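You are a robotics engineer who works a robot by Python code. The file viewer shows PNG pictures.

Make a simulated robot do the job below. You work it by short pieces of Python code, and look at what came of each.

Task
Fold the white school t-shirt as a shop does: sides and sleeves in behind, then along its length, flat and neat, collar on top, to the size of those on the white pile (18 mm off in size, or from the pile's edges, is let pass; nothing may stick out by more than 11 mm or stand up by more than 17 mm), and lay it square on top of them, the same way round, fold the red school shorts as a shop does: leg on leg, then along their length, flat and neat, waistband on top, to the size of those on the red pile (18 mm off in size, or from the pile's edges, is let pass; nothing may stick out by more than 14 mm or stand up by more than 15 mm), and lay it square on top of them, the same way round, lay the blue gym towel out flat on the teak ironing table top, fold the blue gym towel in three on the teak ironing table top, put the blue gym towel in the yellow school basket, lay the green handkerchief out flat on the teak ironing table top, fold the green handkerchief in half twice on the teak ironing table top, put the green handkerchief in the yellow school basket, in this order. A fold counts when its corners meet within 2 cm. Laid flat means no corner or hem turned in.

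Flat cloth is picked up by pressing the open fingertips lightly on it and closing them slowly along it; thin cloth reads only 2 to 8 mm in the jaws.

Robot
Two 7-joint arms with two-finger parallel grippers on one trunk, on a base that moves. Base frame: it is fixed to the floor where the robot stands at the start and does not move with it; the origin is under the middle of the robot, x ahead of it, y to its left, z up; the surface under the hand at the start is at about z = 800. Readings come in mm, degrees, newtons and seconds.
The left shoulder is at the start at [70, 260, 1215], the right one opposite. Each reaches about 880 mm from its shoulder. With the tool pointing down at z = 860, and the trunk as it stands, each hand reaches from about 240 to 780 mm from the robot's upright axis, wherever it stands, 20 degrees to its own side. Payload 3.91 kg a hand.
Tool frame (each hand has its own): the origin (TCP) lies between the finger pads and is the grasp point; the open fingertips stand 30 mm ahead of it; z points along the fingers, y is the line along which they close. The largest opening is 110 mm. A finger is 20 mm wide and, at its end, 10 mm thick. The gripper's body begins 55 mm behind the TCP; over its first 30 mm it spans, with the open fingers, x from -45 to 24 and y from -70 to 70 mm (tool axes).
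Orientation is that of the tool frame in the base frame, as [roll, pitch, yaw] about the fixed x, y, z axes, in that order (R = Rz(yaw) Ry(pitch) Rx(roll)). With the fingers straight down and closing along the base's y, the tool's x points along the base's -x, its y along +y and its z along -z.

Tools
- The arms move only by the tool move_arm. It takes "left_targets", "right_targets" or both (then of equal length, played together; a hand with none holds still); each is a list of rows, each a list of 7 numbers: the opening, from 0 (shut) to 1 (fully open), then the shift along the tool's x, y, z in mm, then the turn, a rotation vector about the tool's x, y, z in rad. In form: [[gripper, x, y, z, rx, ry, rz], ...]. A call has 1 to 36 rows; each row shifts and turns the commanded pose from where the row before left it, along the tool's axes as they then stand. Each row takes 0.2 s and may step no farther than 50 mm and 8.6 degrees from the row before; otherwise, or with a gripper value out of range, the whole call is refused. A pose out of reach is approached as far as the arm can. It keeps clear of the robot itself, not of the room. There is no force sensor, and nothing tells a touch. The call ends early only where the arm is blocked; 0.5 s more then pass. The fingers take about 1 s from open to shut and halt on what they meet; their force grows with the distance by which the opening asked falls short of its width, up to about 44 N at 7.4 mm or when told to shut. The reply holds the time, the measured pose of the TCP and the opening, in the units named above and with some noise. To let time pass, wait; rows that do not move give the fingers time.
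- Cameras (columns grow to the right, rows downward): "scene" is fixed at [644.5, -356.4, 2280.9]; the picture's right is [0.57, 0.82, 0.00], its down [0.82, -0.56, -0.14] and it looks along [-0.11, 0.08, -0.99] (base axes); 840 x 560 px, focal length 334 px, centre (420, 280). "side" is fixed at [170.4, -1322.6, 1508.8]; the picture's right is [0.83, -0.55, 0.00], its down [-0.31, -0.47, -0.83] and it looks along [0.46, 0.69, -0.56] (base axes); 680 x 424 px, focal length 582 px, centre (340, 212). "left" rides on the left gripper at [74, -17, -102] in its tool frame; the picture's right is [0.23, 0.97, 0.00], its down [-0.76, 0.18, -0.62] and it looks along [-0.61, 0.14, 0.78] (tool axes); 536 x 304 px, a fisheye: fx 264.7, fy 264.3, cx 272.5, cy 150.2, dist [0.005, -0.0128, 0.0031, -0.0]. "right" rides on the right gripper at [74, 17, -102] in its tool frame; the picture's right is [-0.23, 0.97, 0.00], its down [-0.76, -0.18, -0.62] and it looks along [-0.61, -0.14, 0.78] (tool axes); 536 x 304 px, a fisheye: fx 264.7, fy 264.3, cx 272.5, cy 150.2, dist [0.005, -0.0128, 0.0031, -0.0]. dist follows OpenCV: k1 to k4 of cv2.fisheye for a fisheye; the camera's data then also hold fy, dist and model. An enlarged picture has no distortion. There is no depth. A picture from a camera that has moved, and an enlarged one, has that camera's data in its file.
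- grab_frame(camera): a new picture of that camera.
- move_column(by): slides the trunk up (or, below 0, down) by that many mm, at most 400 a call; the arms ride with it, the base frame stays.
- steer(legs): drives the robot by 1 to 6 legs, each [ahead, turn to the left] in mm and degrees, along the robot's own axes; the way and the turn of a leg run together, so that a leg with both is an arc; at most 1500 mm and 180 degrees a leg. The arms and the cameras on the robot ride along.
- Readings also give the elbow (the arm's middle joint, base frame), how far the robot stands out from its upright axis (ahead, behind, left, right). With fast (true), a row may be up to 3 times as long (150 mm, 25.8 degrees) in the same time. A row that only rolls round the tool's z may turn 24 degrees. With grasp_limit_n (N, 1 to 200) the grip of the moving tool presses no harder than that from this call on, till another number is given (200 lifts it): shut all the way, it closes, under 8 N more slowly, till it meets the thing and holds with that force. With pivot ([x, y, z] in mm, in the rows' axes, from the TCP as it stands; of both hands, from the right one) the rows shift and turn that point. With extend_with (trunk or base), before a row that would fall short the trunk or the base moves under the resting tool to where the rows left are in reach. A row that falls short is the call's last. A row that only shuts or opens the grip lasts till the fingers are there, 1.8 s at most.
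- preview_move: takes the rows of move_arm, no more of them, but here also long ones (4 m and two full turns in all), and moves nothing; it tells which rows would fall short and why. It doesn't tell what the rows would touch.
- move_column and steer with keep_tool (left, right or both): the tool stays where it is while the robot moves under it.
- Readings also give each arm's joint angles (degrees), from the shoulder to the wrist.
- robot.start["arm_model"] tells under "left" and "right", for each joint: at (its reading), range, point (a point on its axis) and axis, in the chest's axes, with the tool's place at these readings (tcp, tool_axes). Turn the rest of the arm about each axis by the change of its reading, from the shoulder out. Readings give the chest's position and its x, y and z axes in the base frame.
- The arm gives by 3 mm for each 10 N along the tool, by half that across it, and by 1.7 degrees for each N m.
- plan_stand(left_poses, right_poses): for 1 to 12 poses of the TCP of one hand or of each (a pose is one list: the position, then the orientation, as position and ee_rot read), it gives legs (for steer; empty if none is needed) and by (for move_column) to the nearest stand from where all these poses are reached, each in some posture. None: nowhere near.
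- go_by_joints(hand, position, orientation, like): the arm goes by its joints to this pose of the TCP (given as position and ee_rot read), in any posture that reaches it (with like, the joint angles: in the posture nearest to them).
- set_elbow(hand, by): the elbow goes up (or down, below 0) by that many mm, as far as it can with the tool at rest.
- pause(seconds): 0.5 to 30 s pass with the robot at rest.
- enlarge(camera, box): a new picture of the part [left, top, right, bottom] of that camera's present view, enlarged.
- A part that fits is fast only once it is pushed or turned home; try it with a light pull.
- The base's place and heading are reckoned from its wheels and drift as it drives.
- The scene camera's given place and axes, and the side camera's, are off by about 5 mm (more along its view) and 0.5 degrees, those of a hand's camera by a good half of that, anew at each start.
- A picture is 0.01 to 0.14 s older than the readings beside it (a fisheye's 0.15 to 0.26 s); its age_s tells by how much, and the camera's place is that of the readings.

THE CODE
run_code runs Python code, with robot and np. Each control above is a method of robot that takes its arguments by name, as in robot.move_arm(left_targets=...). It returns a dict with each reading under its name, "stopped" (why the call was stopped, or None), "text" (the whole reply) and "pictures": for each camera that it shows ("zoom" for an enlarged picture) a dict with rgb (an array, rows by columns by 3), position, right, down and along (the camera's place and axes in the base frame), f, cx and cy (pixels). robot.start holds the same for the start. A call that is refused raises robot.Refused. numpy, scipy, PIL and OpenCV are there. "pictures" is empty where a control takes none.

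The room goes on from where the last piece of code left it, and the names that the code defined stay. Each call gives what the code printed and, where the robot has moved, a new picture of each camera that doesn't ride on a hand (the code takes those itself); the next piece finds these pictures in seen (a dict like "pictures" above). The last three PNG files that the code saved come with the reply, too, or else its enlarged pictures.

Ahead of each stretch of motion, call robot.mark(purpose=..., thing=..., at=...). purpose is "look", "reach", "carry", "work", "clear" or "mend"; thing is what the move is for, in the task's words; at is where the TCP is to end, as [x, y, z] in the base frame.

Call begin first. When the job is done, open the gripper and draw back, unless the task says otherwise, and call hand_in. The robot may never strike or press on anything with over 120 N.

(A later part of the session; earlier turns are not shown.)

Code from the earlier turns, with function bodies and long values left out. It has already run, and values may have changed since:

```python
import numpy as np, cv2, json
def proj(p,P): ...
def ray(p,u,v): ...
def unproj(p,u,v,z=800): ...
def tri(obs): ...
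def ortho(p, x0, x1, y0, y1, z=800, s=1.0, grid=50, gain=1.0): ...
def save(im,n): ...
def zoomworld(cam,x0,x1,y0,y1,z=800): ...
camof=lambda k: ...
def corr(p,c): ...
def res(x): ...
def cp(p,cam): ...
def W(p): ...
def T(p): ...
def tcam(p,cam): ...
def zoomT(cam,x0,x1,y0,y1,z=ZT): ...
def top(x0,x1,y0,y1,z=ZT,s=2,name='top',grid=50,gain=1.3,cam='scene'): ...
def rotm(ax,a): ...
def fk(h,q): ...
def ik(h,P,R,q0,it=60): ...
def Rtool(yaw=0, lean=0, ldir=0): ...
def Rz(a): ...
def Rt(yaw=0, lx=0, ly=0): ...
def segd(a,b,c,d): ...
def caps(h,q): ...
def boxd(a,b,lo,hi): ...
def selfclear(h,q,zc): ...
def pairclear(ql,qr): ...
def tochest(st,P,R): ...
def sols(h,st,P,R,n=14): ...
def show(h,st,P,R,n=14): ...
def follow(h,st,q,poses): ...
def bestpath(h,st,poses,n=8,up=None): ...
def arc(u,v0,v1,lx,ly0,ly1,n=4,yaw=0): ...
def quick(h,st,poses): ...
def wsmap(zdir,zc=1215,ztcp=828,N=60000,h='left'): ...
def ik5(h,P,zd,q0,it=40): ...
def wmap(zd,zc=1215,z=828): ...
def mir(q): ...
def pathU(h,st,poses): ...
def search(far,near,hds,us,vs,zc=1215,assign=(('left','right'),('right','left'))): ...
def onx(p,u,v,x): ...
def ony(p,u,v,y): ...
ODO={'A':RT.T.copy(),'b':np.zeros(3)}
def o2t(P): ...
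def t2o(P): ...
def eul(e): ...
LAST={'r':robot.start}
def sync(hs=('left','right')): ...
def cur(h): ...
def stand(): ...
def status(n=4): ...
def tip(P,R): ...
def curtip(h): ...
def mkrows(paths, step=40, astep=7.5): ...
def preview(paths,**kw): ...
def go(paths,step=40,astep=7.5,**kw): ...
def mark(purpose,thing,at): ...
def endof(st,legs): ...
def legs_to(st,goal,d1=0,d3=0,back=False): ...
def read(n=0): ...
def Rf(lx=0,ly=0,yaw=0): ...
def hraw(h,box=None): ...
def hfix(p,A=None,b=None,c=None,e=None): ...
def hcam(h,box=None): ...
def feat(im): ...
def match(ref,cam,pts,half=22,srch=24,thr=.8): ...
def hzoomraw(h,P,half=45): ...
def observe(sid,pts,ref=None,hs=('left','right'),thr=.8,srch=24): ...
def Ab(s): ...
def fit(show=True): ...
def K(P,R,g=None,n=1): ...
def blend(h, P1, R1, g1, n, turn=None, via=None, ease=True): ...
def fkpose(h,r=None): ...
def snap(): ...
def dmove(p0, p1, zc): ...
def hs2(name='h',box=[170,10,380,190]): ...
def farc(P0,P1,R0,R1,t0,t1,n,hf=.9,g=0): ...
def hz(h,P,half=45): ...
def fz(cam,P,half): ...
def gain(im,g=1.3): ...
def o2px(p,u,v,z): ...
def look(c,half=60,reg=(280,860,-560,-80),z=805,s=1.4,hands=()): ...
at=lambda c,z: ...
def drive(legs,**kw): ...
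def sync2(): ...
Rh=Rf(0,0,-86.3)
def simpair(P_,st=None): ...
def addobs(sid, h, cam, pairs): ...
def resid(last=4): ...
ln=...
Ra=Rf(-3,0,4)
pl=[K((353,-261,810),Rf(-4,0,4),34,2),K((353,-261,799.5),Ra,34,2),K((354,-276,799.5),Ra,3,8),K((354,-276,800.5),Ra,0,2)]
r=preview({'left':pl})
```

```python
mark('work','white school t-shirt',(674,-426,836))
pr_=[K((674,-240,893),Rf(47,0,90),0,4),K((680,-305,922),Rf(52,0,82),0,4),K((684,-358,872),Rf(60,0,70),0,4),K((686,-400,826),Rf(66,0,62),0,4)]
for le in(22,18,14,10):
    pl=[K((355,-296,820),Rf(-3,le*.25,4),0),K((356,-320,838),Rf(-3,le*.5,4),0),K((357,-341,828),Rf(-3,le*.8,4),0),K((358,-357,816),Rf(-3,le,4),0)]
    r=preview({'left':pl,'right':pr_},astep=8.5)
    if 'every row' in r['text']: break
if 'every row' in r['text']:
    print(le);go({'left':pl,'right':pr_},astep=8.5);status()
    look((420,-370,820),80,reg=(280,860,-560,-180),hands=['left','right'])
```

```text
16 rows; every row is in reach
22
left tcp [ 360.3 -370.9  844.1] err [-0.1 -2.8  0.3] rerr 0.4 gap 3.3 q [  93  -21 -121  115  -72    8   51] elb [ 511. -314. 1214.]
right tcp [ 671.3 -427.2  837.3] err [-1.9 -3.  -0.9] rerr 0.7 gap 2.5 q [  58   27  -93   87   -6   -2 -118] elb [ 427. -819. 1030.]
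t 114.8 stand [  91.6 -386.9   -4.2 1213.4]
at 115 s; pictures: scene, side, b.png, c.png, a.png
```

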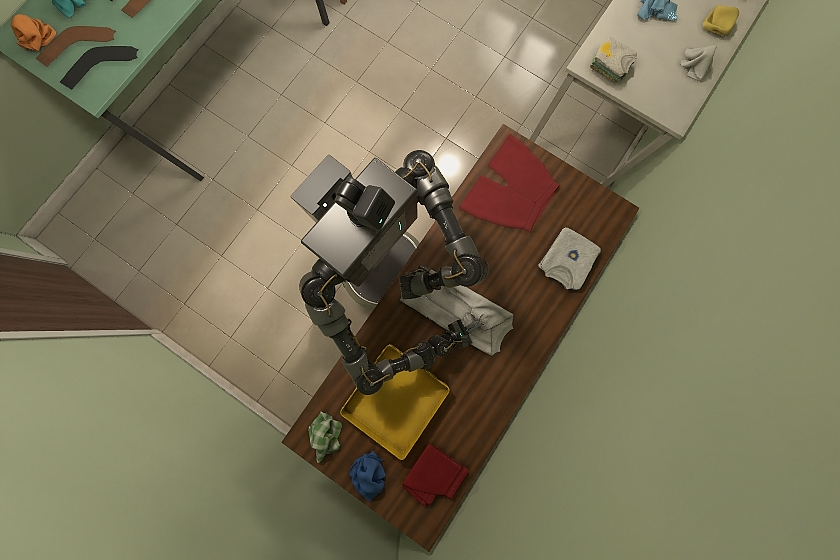

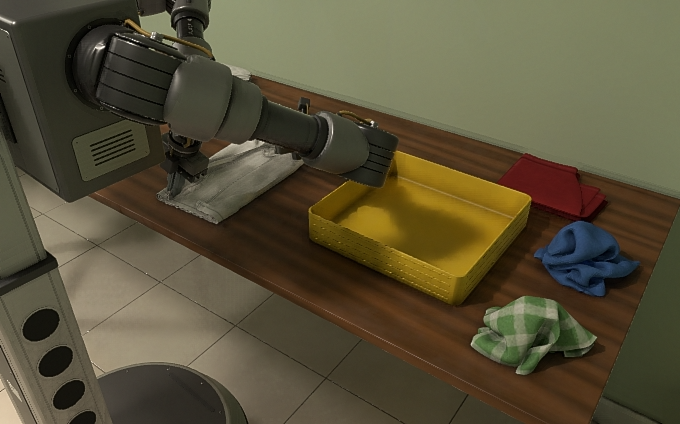

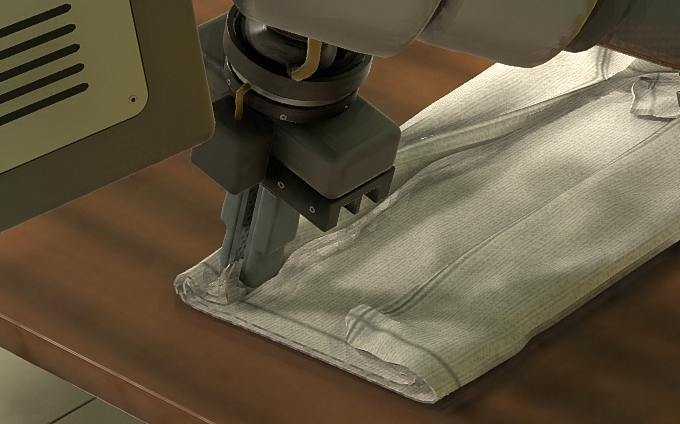

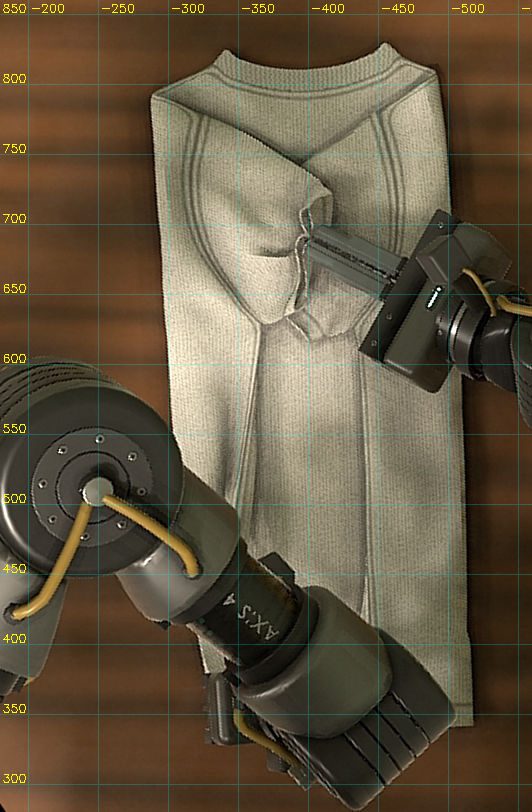

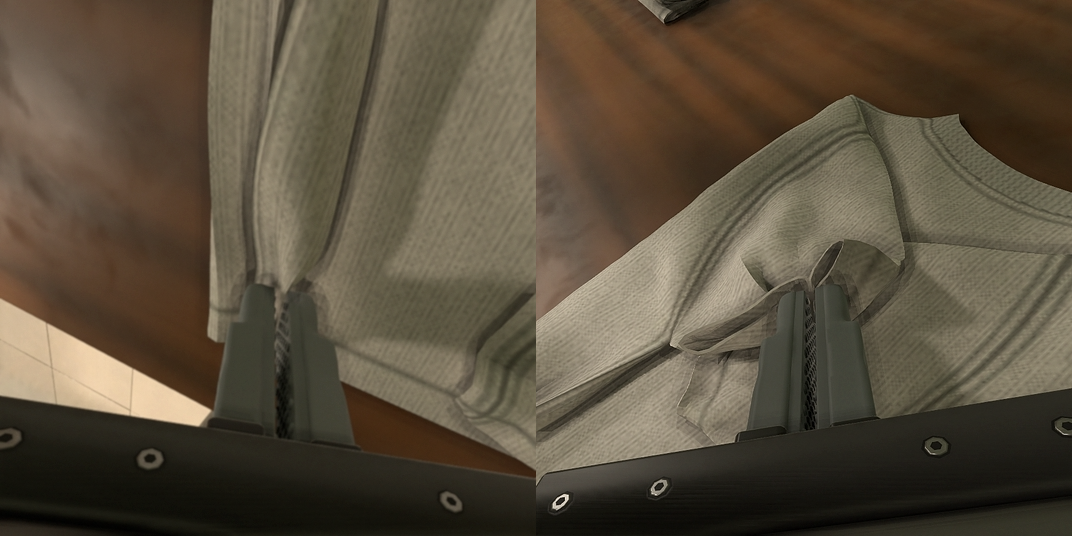

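```python
mark('clear','white school t-shirt',(676,-450,890))
Rr=Rf(66,0,62);Rl=Rf(-3,22,4)
pr_=[K((688,-416,824),Rr,0,2),K((688,-416,824),Rr,40,4),K((688,-416,824),Rr,40,1),K((680,-438,862),Rf(50,0,66),40,3)]
pl=[K((357,-357,815),Rl,0),K((357,-362,818),Rl,34),K((357,-363,819),Rl,34),K((360,-362,866),Rf(-3,10,4),40)]
r=preview({'left':pl,'right':pr_},astep=8.5)
if 'every row' in r['text']:
    go({'left':pl,'right':pr_},astep=8.5);status()
    look((500,-370,820),110,reg=(280,860,-560,-180),hands=['left','right'])
```

```text
10 rows; every row is in reach
left tcp [ 362.1 -368.2  895.5] err [ 0.1 -1.1 -0. ] rerr 0.3 gap 40.5 q [  99  -12 -112  128  -69    2   56] elb [ 533. -266. 1254.]
right tcp [ 671.9 -460.3  879.7] err [ 1.2 -1.3 -1.6] rerr 0.3 gap 40.3 q [  73   29  -95   92  -28   -4 -107] elb [ 459. -833. 1109.]
t 117.3 stand [  91.5 -386.5   -4.2 1213.3]
at 117 s; pictures: scene, side, b.png, c.png, a.png
```

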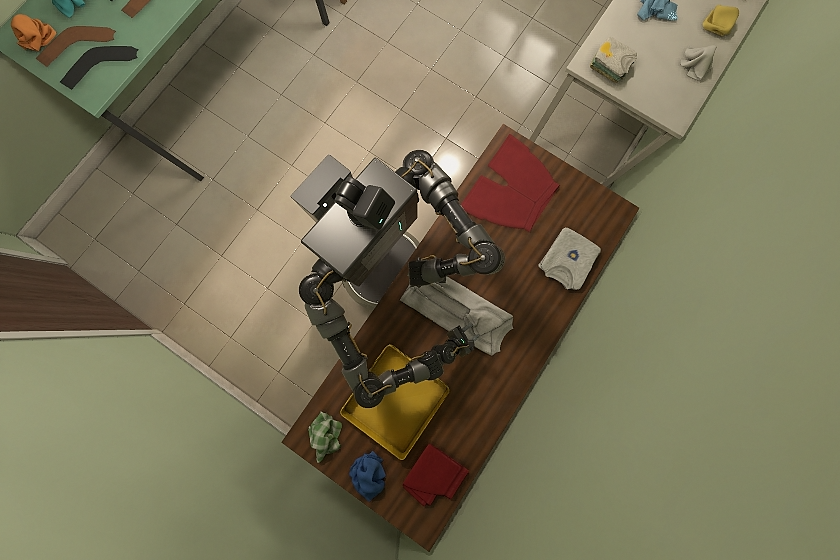

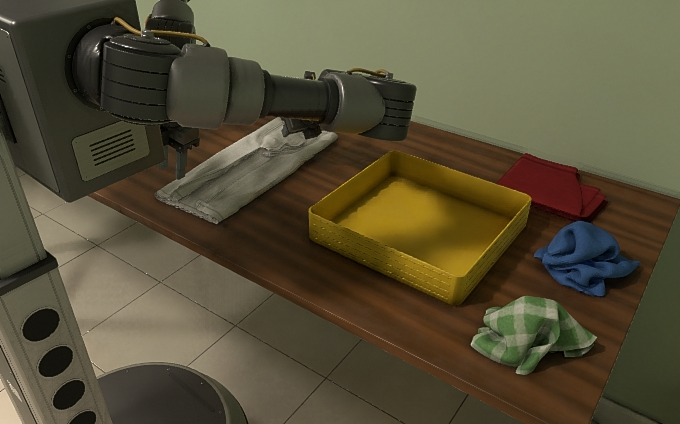

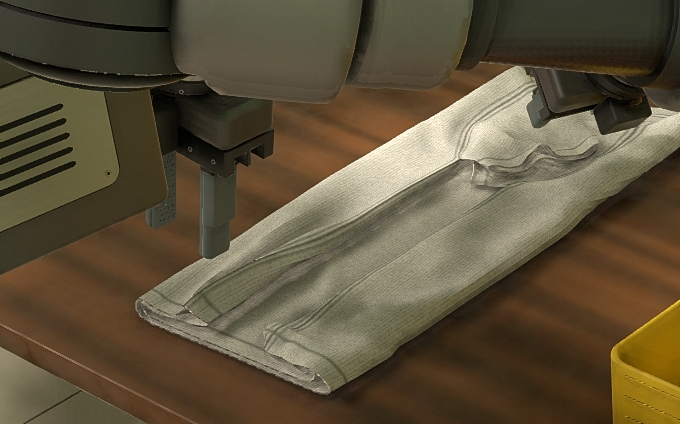

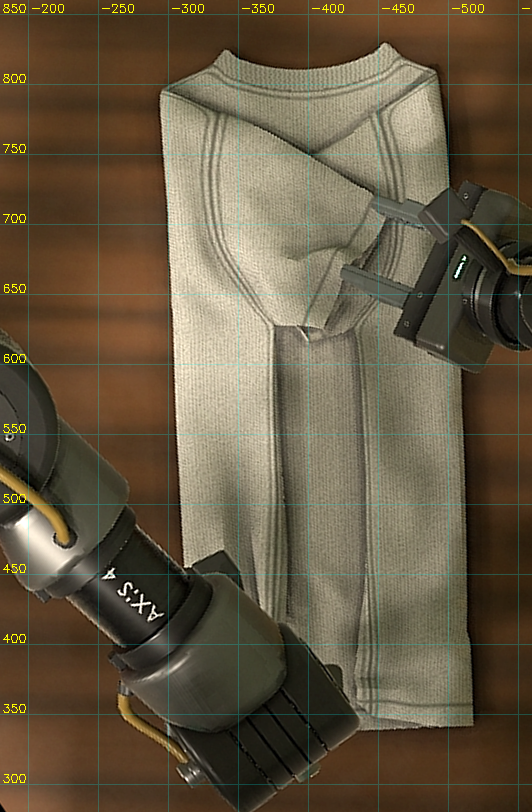

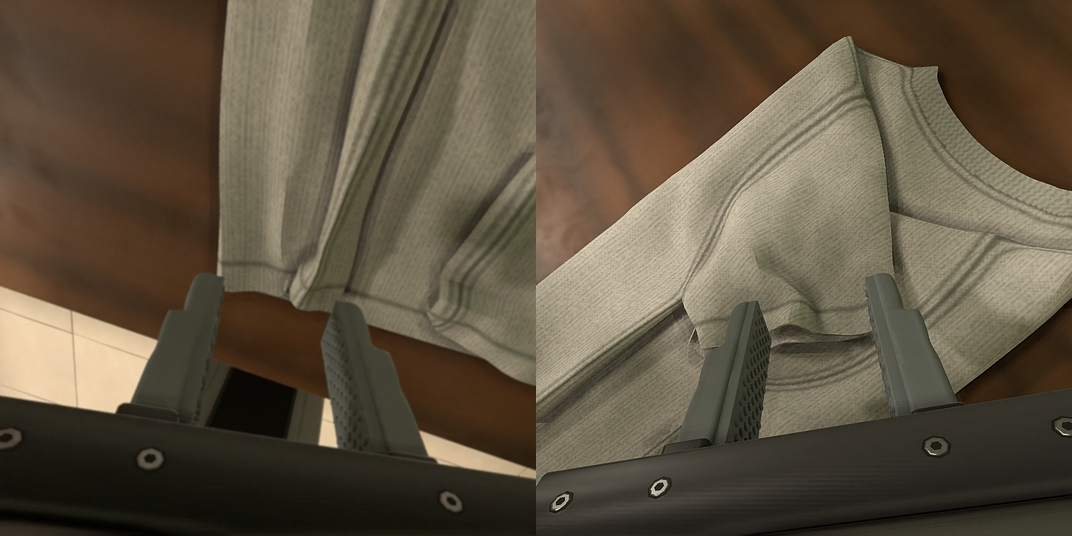

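```python
mark('work','white school t-shirt',(370,-398,840))
Rl=Rf(-3,0,4)
pl=[K((368,-345,840),Rf(-3,4,4),6,3),K((370,-340,816),Rl,0,2),K((370,-365,815),Rl,0,3),K((369,-396,809),Rl,0,3),K((372,-398,840),Rl,0,2),K((400,-370,890),Rl,20,2)]
r=preview({'left':pl},astep=8.5)
if 'every row' in r['text']:
    go({'left':pl},astep=8.5);status()
    look((420,-400,820),70,reg=(280,860,-560,-180),hands=['left','right'])
```

```text
15 rows; every row is in reach
left tcp [ 402.3 -374.1  921. ] err [ 0.8 -4.3  1. ] rerr 0.5 gap 20.2 q [ 101   -2 -108  130  -67   -2   48] elb [ 549. -200. 1274.]
right tcp [ 672.  -460.7  879.6] err [ 1.4 -1.7 -1.7] rerr 0.4 gap 40.3 q [  73   29  -95   92  -28   -4 -107] elb [ 454. -833. 1108.]
t 121.0 stand [  91.2 -387.3   -4.2 1212.6]
at 121 s; pictures: scene, side, b.png, c.png, a.png
```

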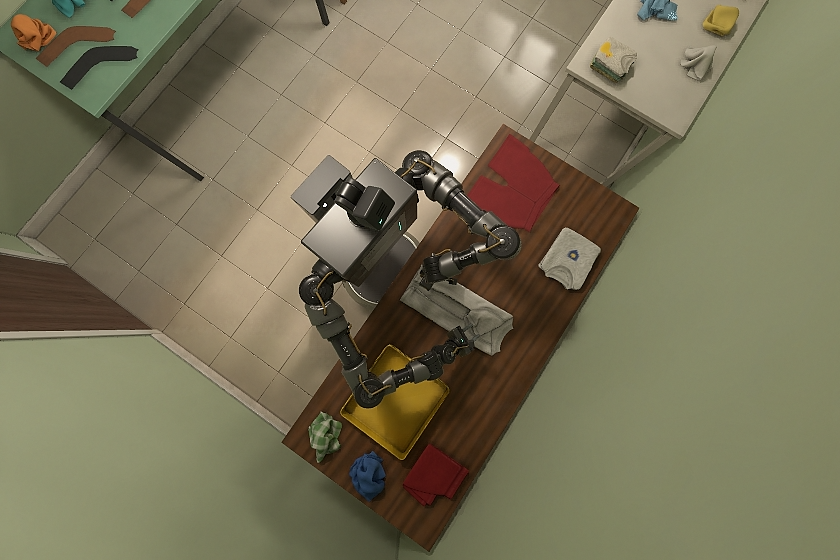

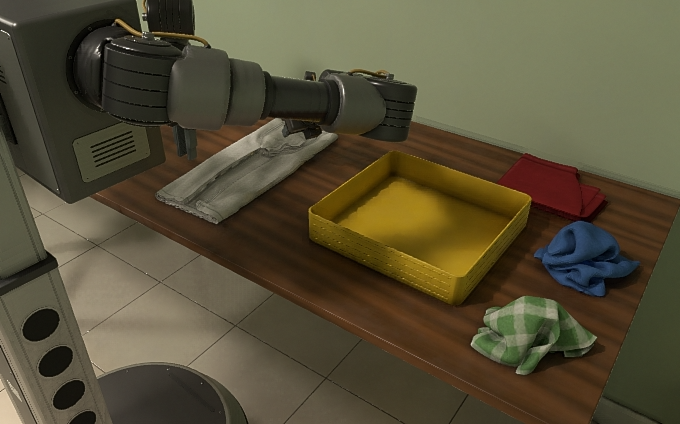

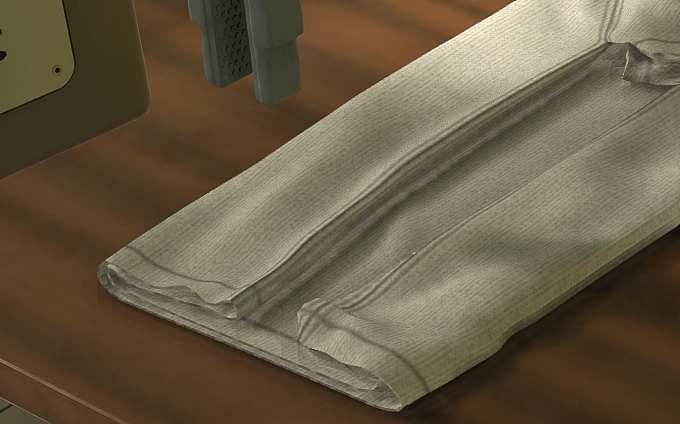

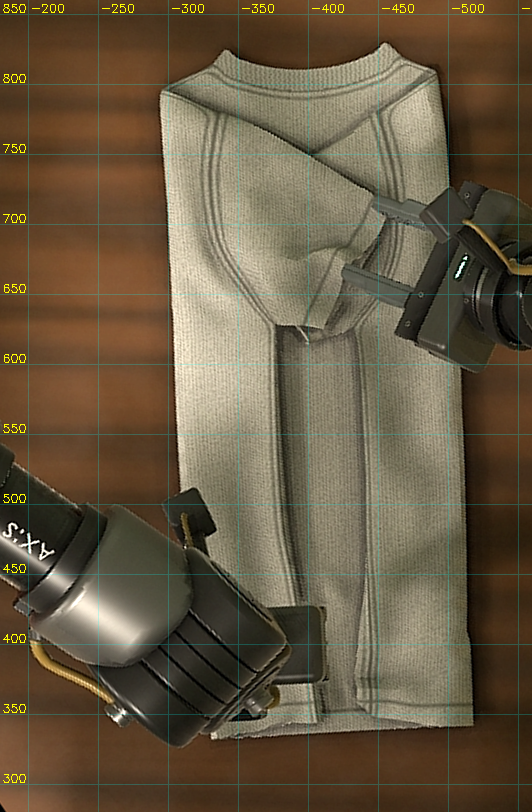

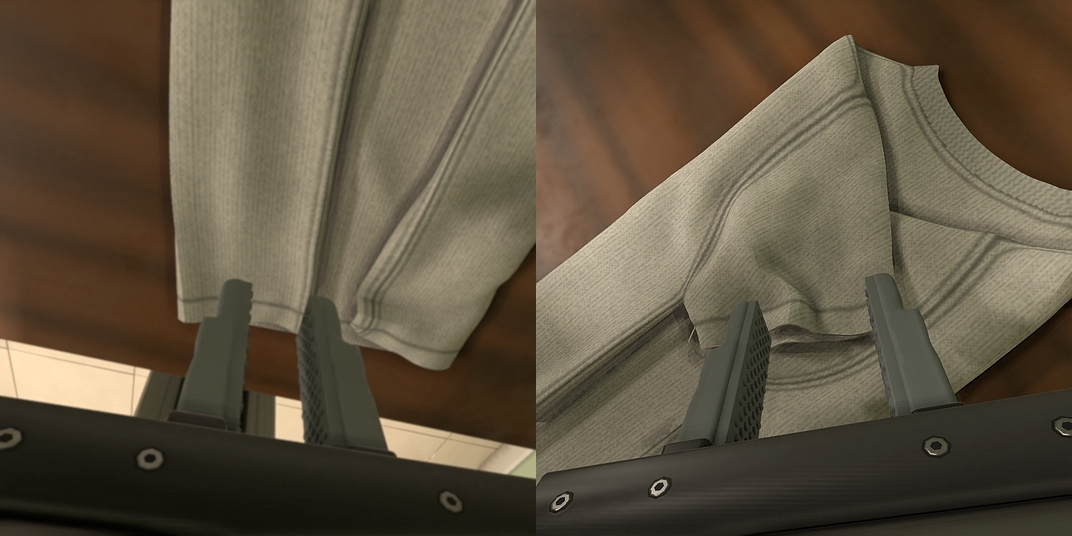

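```python
def RL(yaw,lean=0,ldir=0):
    d=np.radians(ldir);return rotm([np.sin(d),-np.cos(d),0],np.radians(lean))@Rf(0,0,yaw)
def chk(st,P_,verbose=True):
    out={}
    for h,ks in P_.items():
        A=pathU(h,st,[k[:2] for k in ks]);out[h]=A
    pc=None
    if len(out)==2 and out['left'] and out['right']:
        pc=round(max(min(pairclear(a,b) for a,b in zip(Qa,Qb)) for Qa in out['left'] for Qb in out['right']))
    if verbose: print(np.round(st).tolist(),pc,{h:(len(A),[np.degrees(A[0][i]).round().astype(int).tolist() for i in(0,-1)] if A else None) for h,A in out.items()})
    return out
for st in((120,-389,-4,1215),(140,-390,-4,1215),(160,-392,-4,1215),(140,-390,-4,1160)):
    chk(st,{'left':[K((778,-306,803),RL(93)),K((690,-311,930),RL(93,25,3))],'right':[K((794,-481,803),RL(-87)),K((700,-486,930),RL(-87,25,3))]})
for u0 in(-40,-80,-120,-160):
  for ln in(50,62):
    st=(u0,-374,-4,1215);print(ln,end=' ')
    chk(st,{'left':[K((u0+540,-320,950),RL(93,25,3)),K((372,-330,830),RL(93,ln,3))],'right':[K((u0+550,-495,950),RL(-87,25,3)),K((375,-505,830),RL(-87,ln,3))]})
save(ortho(zoomT('scene',700,860,-530,-260),700,860,-530,-260,808,4,20,1.3),'c')
```

```text
[120, -389, -4, 1215] None {'left': (3, [[90, -1, -132, 49, -56, 26, 65], [112, 8, -127, 110, -58, -14, 106]]), 'right': (0, None)}
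[140, -390, -4, 1215] 36 {'left': (3, [[92, 2, -130, 59, -55, 21, 70], [114, 7, -128, 114, -58, -15, 110]]), 'right': (3, [[84, -18, -144, 24, -56, 42, 51], [100, 10, -107, 104, -72, -19, 87]])}
[160, -392, -4, 1215] 46 {'left': (3, [[93, 4, -130, 66, -54, 18, 74], [114, 6, -128, 119, -59, -17, 114]]), 'right': (3, [[88, -12, -133, 40, -58, 30, 55], [110, 5, -122, 110, -58, -16, 96]])}
[140, -390, -4, 1160] 40 {'left': (3, [[98, 3, -129, 64, -58, 24, 72], [120, 9, -125, 116, -60, -8, 110]]), 'right': (3, [[92, -15, -136, 35, -61, 38, 52], [112, 8, -113, 107, -65, -10, 91]])}
50 [-40, -374, -4, 1215] None {'left': (0, None), 'right': (0, None)}
62 [-40, -374, -4, 1215] None {'left': (0, None), 'right': (0, None)}
50 [-80, -374, -4, 1215] None {'left': (0, None), 'right': (0, None)}
62 [-80, -374, -4, 1215] None {'left': (0, None), 'right': (0, None)}
50 [-120, -374, -4, 1215] None {'left': (0, None), 'right': (3, [[114, 8, -124, 111, -55, -13, 93], [93, -14, -146, 121, -80, -63, 147]])}
62 [-120, -374, -4, 1215] None {'left': (0, None), 'right': (2, [[114, 8, -124, 111, -55, -13, 93], [55, 21, -95, 119, -75, -99, 75]])}
50 [-160, -374, -4, 1215] 9 {'left': (3, [[116, 3, -126, 114, -59, -12, 114], [96, -22, -147, 111, -75, -45, 153]]), 'right': (3, [[114, 8, -124, 111, -55, -13, 93], [95, -4, -142, 115, -60, -62, 117]])}
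62 [-160, -374, -4, 1215] None {'left': (0, None), 'right': (2, [[114, 8, -124, 111, -55, -13, 93], [67, 15, -107, 112, -84, -91, 97]])}
at 121 s; pictures: c.png
```

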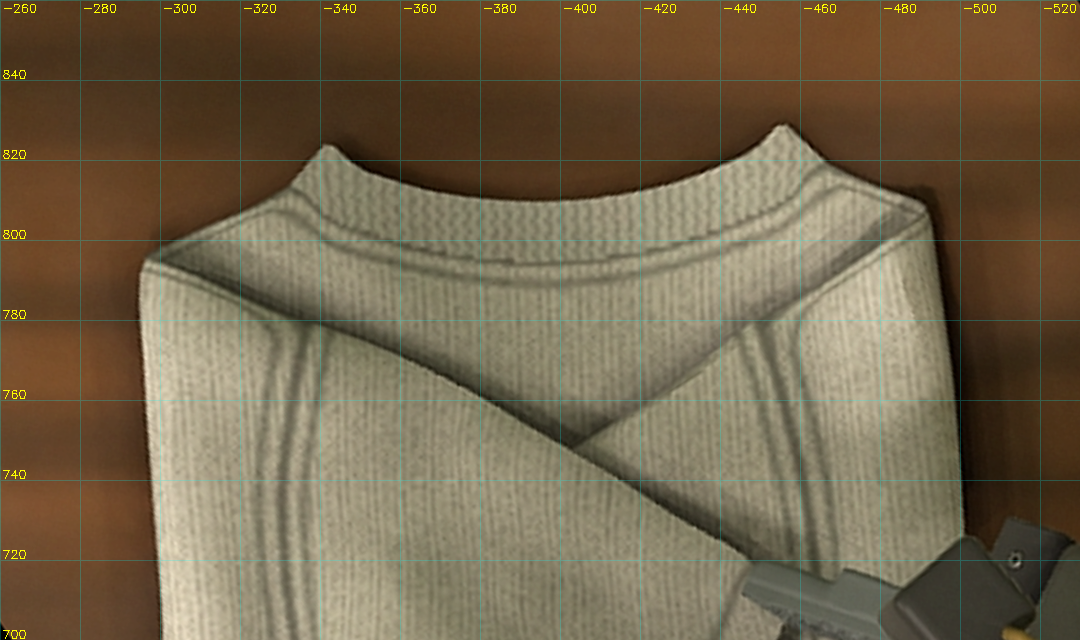

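```python
for u0 in(-80,-120,-160):
  for ln in(55,65):
    st=(u0,-374,-4,1215);print(ln,end=' ')
    chk(st,{'left':[K((u0+540,-320,950),RL(93,28,-15)),K((382,-333,835),RL(93,ln,-20))],'right':[K((u0+550,-495,950),RL(-87,28,21)),K((392,-504,835),RL(-87,ln,26))]})
refD=zoomT('scene',700,860,-530,-260)
mark('reach','white school t-shirt',(774,-307,835))
drive([[62,0]]);status()
pl=blend('left',(774,-307,845),RL(93),38,20,via=(640,-290,920))
pr_=blend('right',(784,-478,845),RL(-87),38,20,turn=-153,via=(770,-490,900))
P_={'left':pl,'right':pr_};print(simpair(P_));r=preview(P_,astep=8.5)
if 'every row' in r['text']:
    go(P_,astep=8.5);status()
    a=hcam('left',[120,0,420,200]);b=hcam('right',[120,0,420,200])
    save(np.hstack([ortho(a,700,860,-400,-260,806,4,20,1.3),ortho(b,700,860,-530,-390,806,4,20,1.3)]),'c');save(np.hstack([a['rgb'],b['rgb']]),'a')
```

```text
55 [-80, -374, -4, 1215] None {'left': (0, None), 'right': (3, [[112, 16, -123, 115, -48, -18, 87], [57, 40, -113, 127, 32, -60, -11]])}
65 [-80, -374, -4, 1215] 107 {'left': (2, [[115, 10, -125, 119, -54, -20, 111], [76, 10, -134, 126, -38, -102, 96]]), 'right': (2, [[112, 16, -123, 115, -48, -18, 87], [46, 39, -111, 124, 53, -47, -33]])}
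55 [-120, -374, -4, 1215] 107 {'left': (2, [[115, 10, -125, 119, -54, -20, 111], [69, 16, -107, 122, -82, -84, 114]]), 'right': (3, [[112, 16, -123, 115, -48, -18, 87], [69, 37, -119, 121, 19, -57, 9]])}
65 [-120, -374, -4, 1215] 107 {'left': (3, [[115, 10, -125, 119, -54, -20, 111], [79, 9, -132, 121, -53, -95, 111]]), 'right': (3, [[112, 16, -123, 115, -48, -18, 87], [58, 37, -119, 118, 47, -48, -17]])}
55 [-160, -374, -4, 1215] 107 {'left': (3, [[115, 10, -125, 119, -54, -20, 111], [94, 4, -144, 118, -29, -73, 103]]), 'right': (3, [[112, 16, -123, 115, -48, -18, 87], [76, 34, -123, 115, 11, -52, 23]])}
65 [-160, -374, -4, 1215] 107 {'left': (3, [[115, 10, -125, 119, -54, -20, 111], [88, -2, -145, 115, -53, -87, 129]]), 'right': (3, [[112, 16, -123, 115, -48, -18, 87], [65, 35, -123, 112, 39, -47, -3]])}
left tcp [ 461.8 -377.9  922.5] err [-0.6  0.   0.3] rerr 0.0 gap 20.2 q [ 101   -2 -108  130  -67   -2   48] elb [ 612. -203. 1273.]
right tcp [ 731.6 -466.   881.4] err [-0.2  0.5  0.3] rerr 0.0 gap 40.3 q [  73   29  -95   93  -28   -4 -107] elb [ 518. -839. 1107.]
t 122.6 stand [ 150.3 -391.2   -4.3 1211.7]
[140, 121, 103, 86, 69, 56, 46, 36, 29, 23, 20, 19, 20, 23, 23, 24, 27, 31, 36, 46]
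20 rows; every row is in reach
left tcp [ 776.1 -307.   874.4] err [ 2.1 -0.  -0.6] rerr 0.3 gap 37.7 q [  92    8 -115   65  -68   13   66] elb [ 624. -143. 1216.]
right tcp [ 783.4 -476.5  874.9] err [-0.6  1.5 -0.1] rerr 0.2 gap 38.5 q [  88  -11 -115   36  -73   19   43] elb [ 574. -585. 1191.]
t 127.3 stand [ 153.5 -391.4   -4.3 1213.5]
at 127 s; pictures: scene, side, c.png, a.png
```

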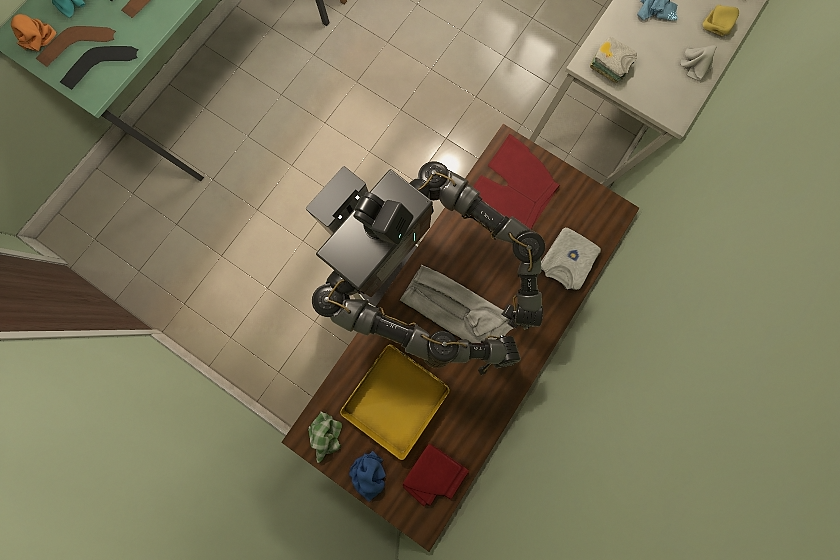

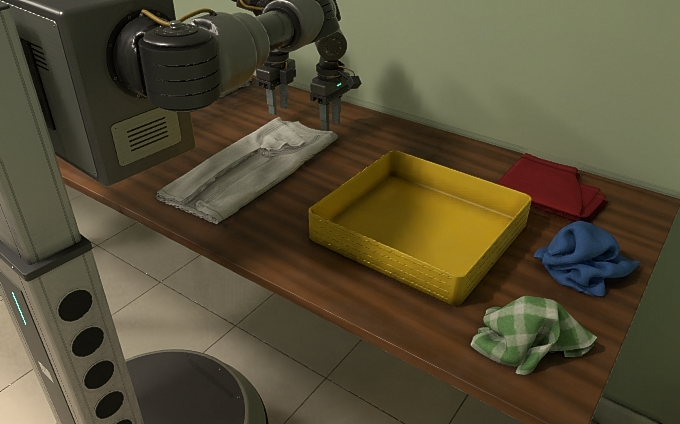

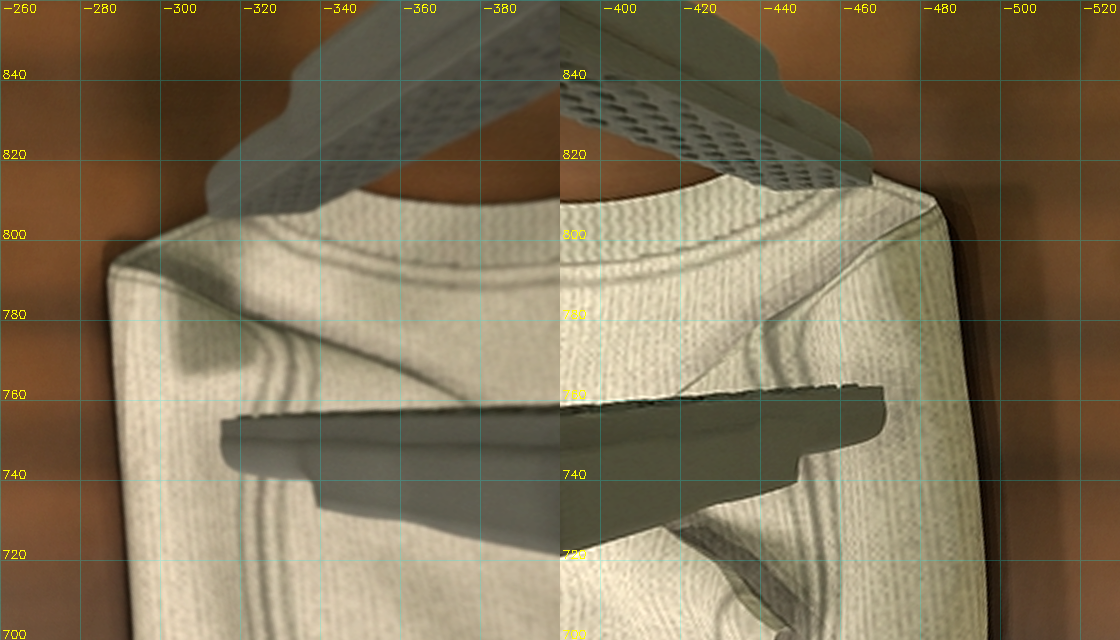

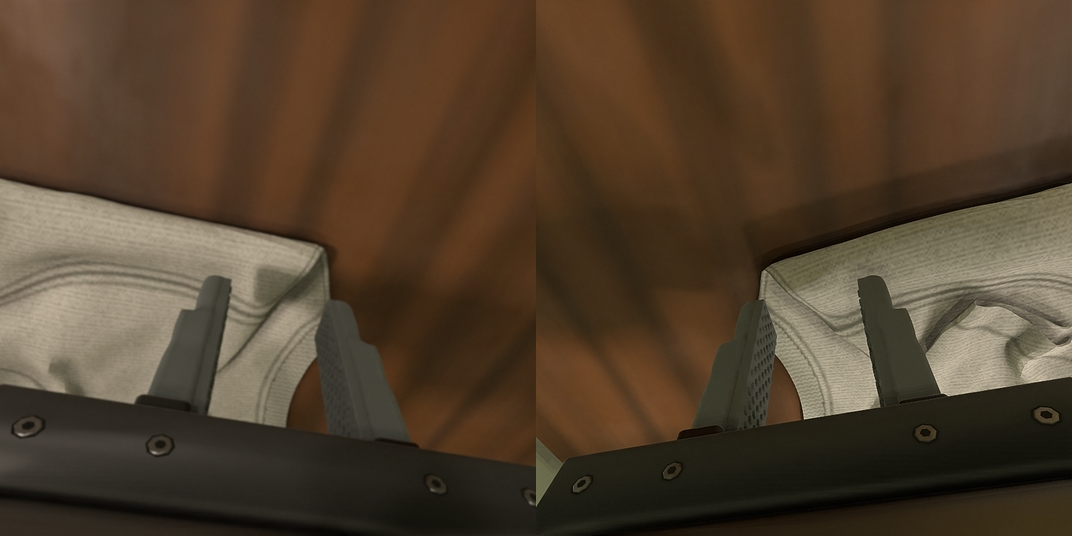

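```python
def adjust(dth,d,about=None):
    c=np.array([*(about if about is not None else stand()[:2]),0.]);M=Rz(dth)
    ODO['A']=M@ODO['A'];ODO['b']=M@(ODO['b']-c)+c+np.array([d[0],d[1],0.])
adjust(-.5,(0,-1.9));print(curtip('left'),curtip('right'))
Rl=RL(93);Rr=RL(-87)
mark('reach','white school t-shirt',(774,-307,831))
go({'left':[K((773,-307,818),Rl,38,2),K((773,-307,801),Rl,38,2)],'right':[K((784,-479,818),Rr,38),K((784,-479,801),Rr,38)]});status();hs2('h1',[190,20,360,170])
mark('work','white school t-shirt',(758,-308,831))
go({'left':[K((757,-308,800.5),Rl,5,9),K((757,-308,801),Rl,0,3)],'right':[K((768,-480,800.5),Rr,5),K((768,-480,801),Rr,0)]});status();hs2('h2',[170,10,380,190])
save(gain(fz('side',(760,-400,810),55)['rgb']),'b')
```

```text
[ 774.71 -314.32  845.  ] [ 783.22 -485.4   845.  ]
left tcp [ 773.8 -306.6  833.6] err [0.8 0.4 2.6] rerr 0.4 gap 38.1 q [  88    8 -116   62  -66   11   65] elb [ 622. -150. 1188.]
right tcp [ 784.2 -478.4  834.3] err [0.2 0.6 3.3] rerr 0.2 gap 38.5 q [  83  -16 -123   26  -69   25   40] elb [ 561. -559. 1156.]
t 128.6 stand [ 151.5 -392.8   -4.8 1214.1]
left tcp [ 760.3 -308.3  833.6] err [ 3.3 -0.3  2.6] rerr 0.2 gap 3.7 q [  88   10 -114   68  -66    8   68] elb [ 622. -139. 1188.]
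right tcp [ 768.7 -479.9  834.5] err [0.7 0.1 3.5] rerr 0.2 gap 2.5 q [  84  -10 -114   39  -71   14   44] elb [ 569. -592. 1164.]
t 131.4 stand [ 151.4 -392.8   -4.8 1213.8]
at 131 s; pictures: scene, side, h1.png, h2.png, b.png
```

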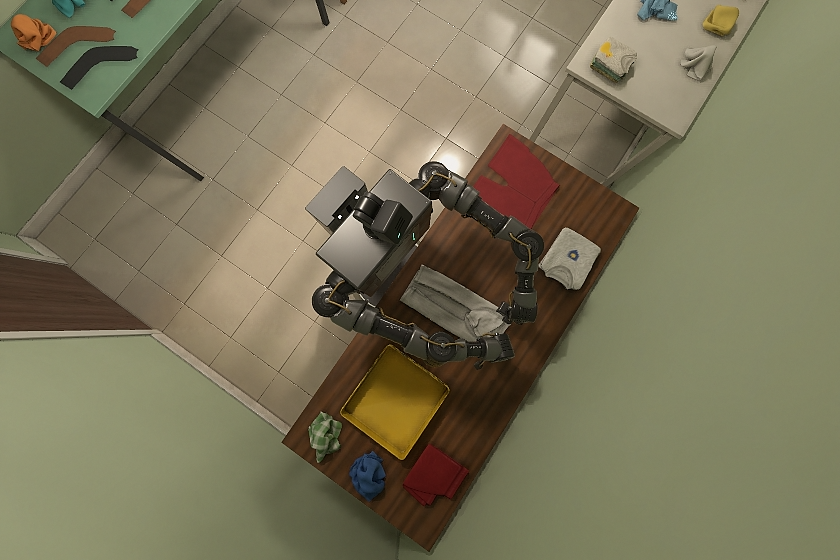

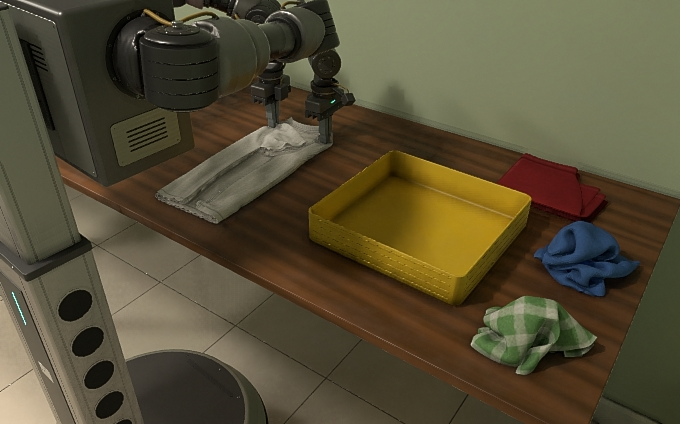

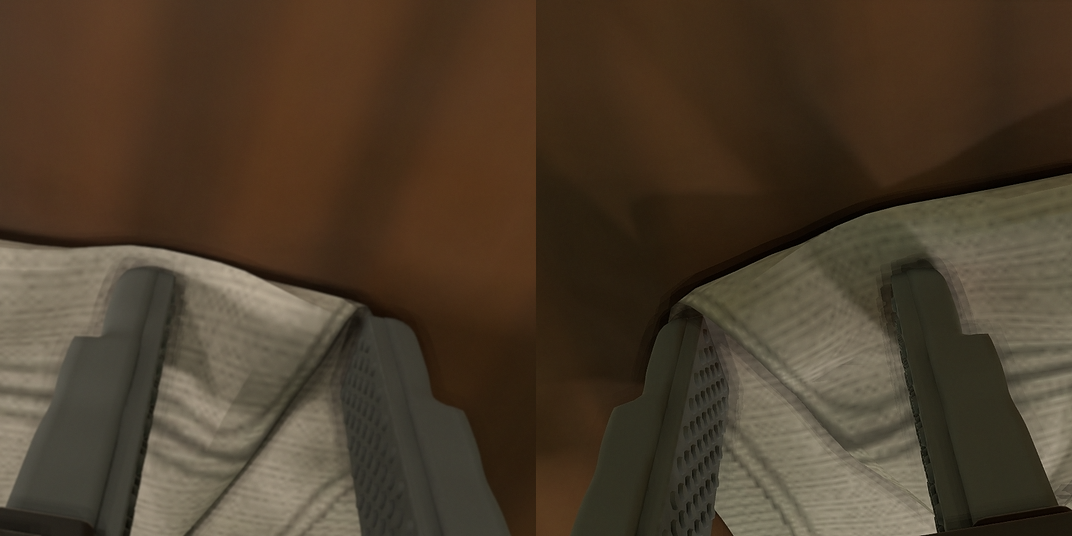

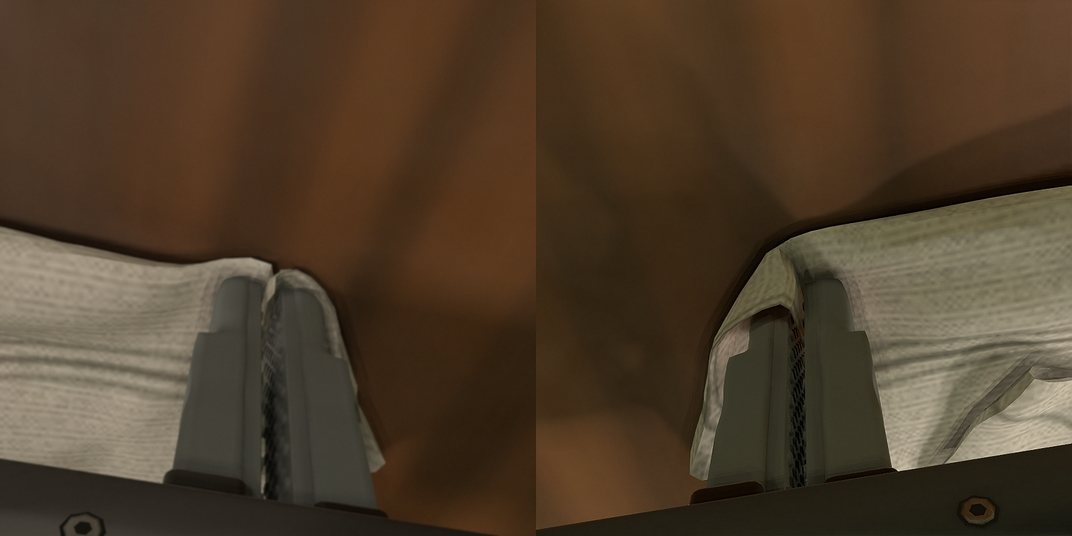

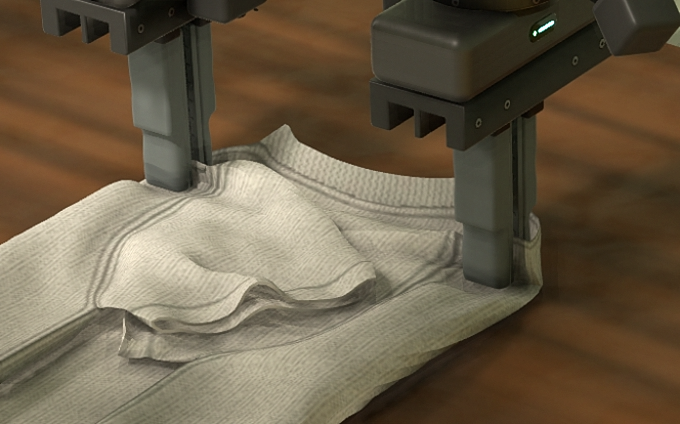

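```python
mark('work','white school t-shirt',(630,-312,955))
pl=[K((738,-309,828),RL(93,5,-5),0,2),K((695,-311,878),RL(93,18,-10),0,3),K((645,-314,930),RL(93,34,-15),0,4)]
pr_=[K((749,-481,828),RL(-87,5,11),0),K((706,-483,878),RL(-87,18,16),0),K((656,-486,930),RL(-87,34,21),0)]
r=preview({'left':pl,'right':pr_})
if 'every row' in r['text']:
    go({'left':pl,'right':pr_});status()
    look((600,-400,860),110,reg=(280,860,-560,-180),hands=['left','right'])
```

```text
9 rows; every row is in reach
left tcp [ 628.7 -308.8  954. ] err [-0.1  0.8 -0.9] rerr 0.4 gap 3.2 q [ 107   13 -120  134  -70  -38  127] elb [ 611. -114. 1309.]
right tcp [ 640.3 -491.8  953.8] err [-0.   0.2 -1.1] rerr 0.3 gap 2.5 q [  96   16 -104  124  -70  -35   97] elb [ 567. -763. 1244.]
t 133.9 stand [ 152.3 -392.4   -4.8 1213.2]
at 134 s; pictures: scene, side, b.png, c.png, a.png
```

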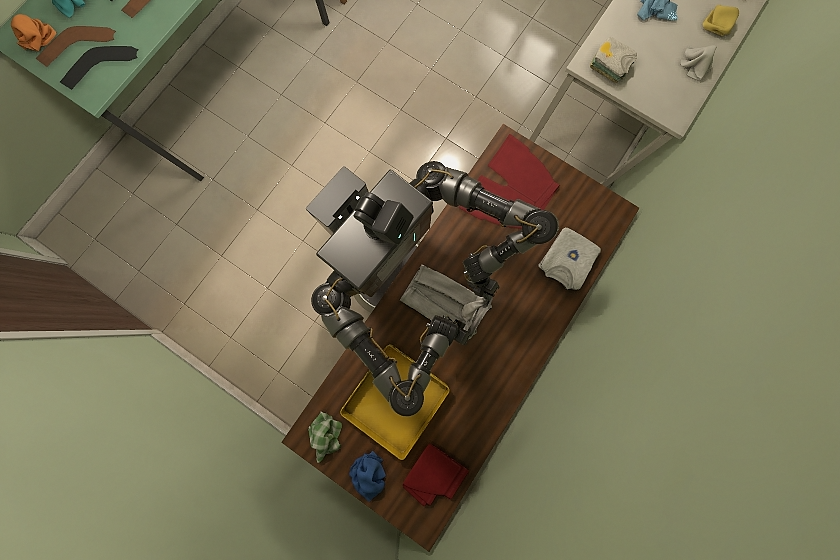

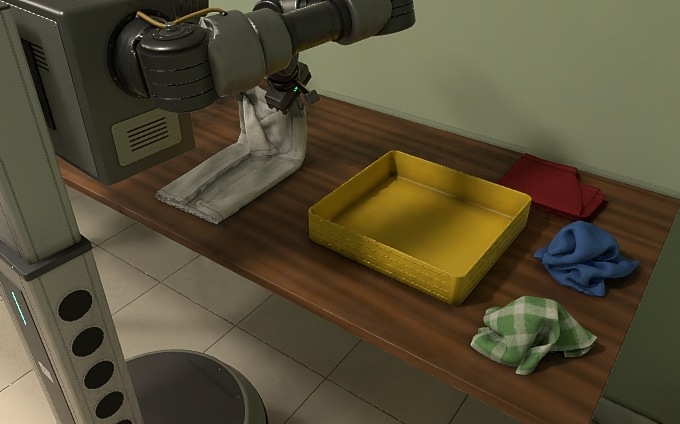

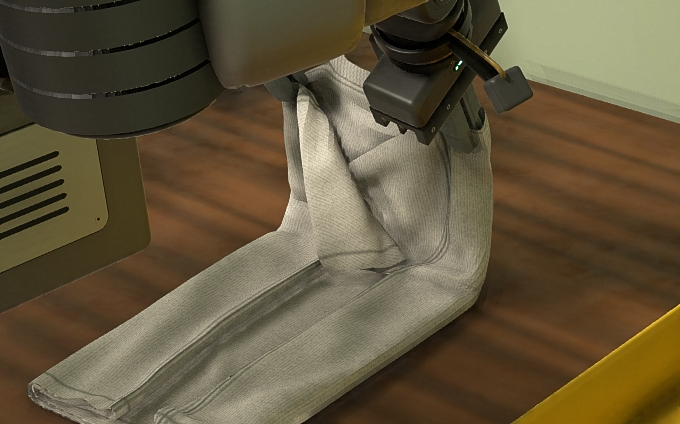

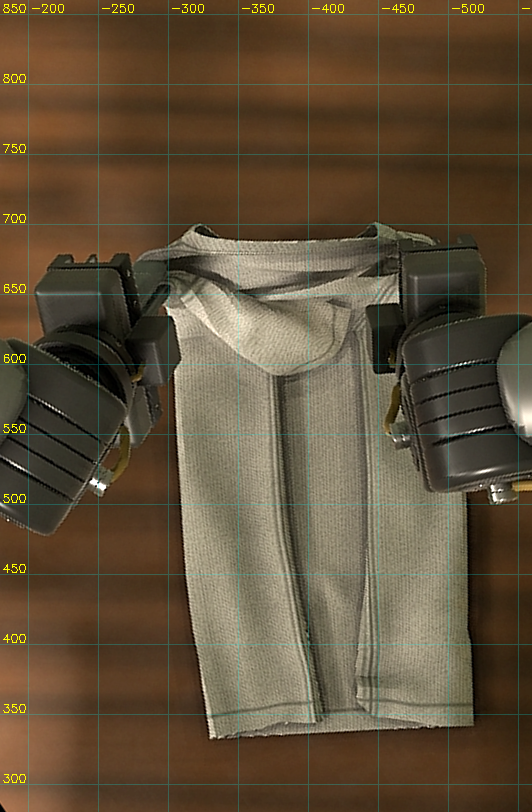

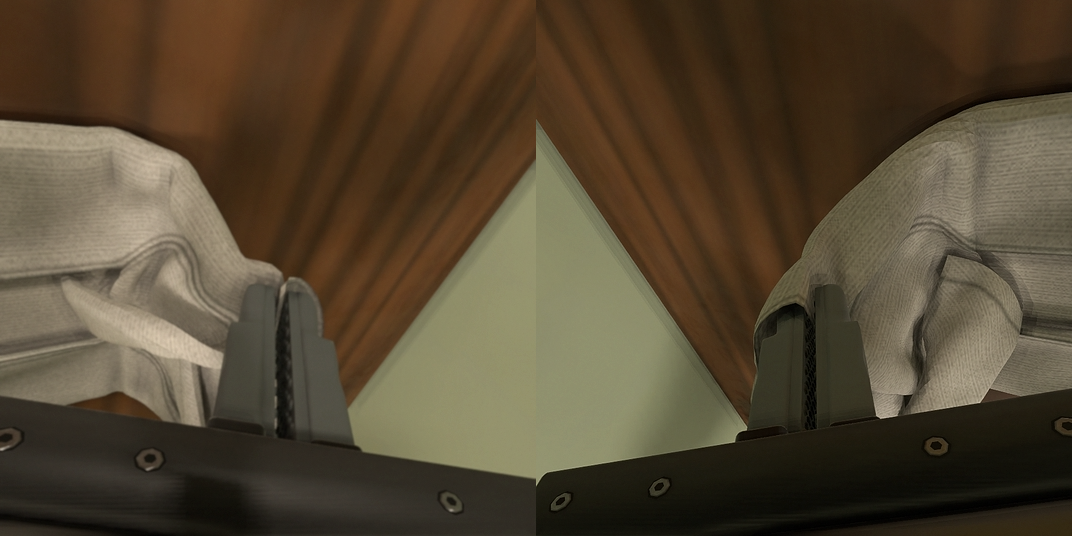

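```python
mark('work','white school t-shirt',(630,-312,955))
r=robot.steer(legs=[[-262,0]],keep_tool='both');LAST['r']=r;print(r['stopped']);status()
def fold_end(ln,du=0):
    pl=[K((575,-320,938),RL(93,44,-16),0,4),K((500,-325,912),RL(93,52,-18),0,4),K((440,-329,872),RL(93,ln-4,-19),0,4),K((396+du,-332,840),RL(93,ln,-20),0,4)]
    pr_=[K((585,-492,938),RL(-87,44,22),0),K((510,-497,912),RL(-87,52,24),0),K((450,-501,872),RL(-87,ln-4,25),0),K((405+du,-504,840),RL(-87,ln,26),0)]
    return {'left':pl,'right':pr_}
for ln in(68,62,56):
    r=preview(fold_end(ln))
look((600,-400,860),110,reg=(280,860,-560,-180))
```

```text
None
left tcp [ 632.3 -312.3  951.8] err [ 3.5 -2.6 -3.1] rerr 0.6 gap 3.2 q [  98   13 -116   72  -48  -11   68] elb [ 365.  -92. 1252.]
right tcp [ 642.  -494.2  952.9] err [ 1.6 -2.2 -2. ] rerr 0.3 gap 2.5 q [  91    7 -103   55  -49   -5   42] elb [ 317. -685. 1214.]
t 140.2 stand [-106.6 -371.7   -4.9 1213.2]
16 rows; every row is in reach
16 rows; every row is in reach
16 rows; every row is in reach
at 140 s; pictures: scene, side, b.png, c.png
```

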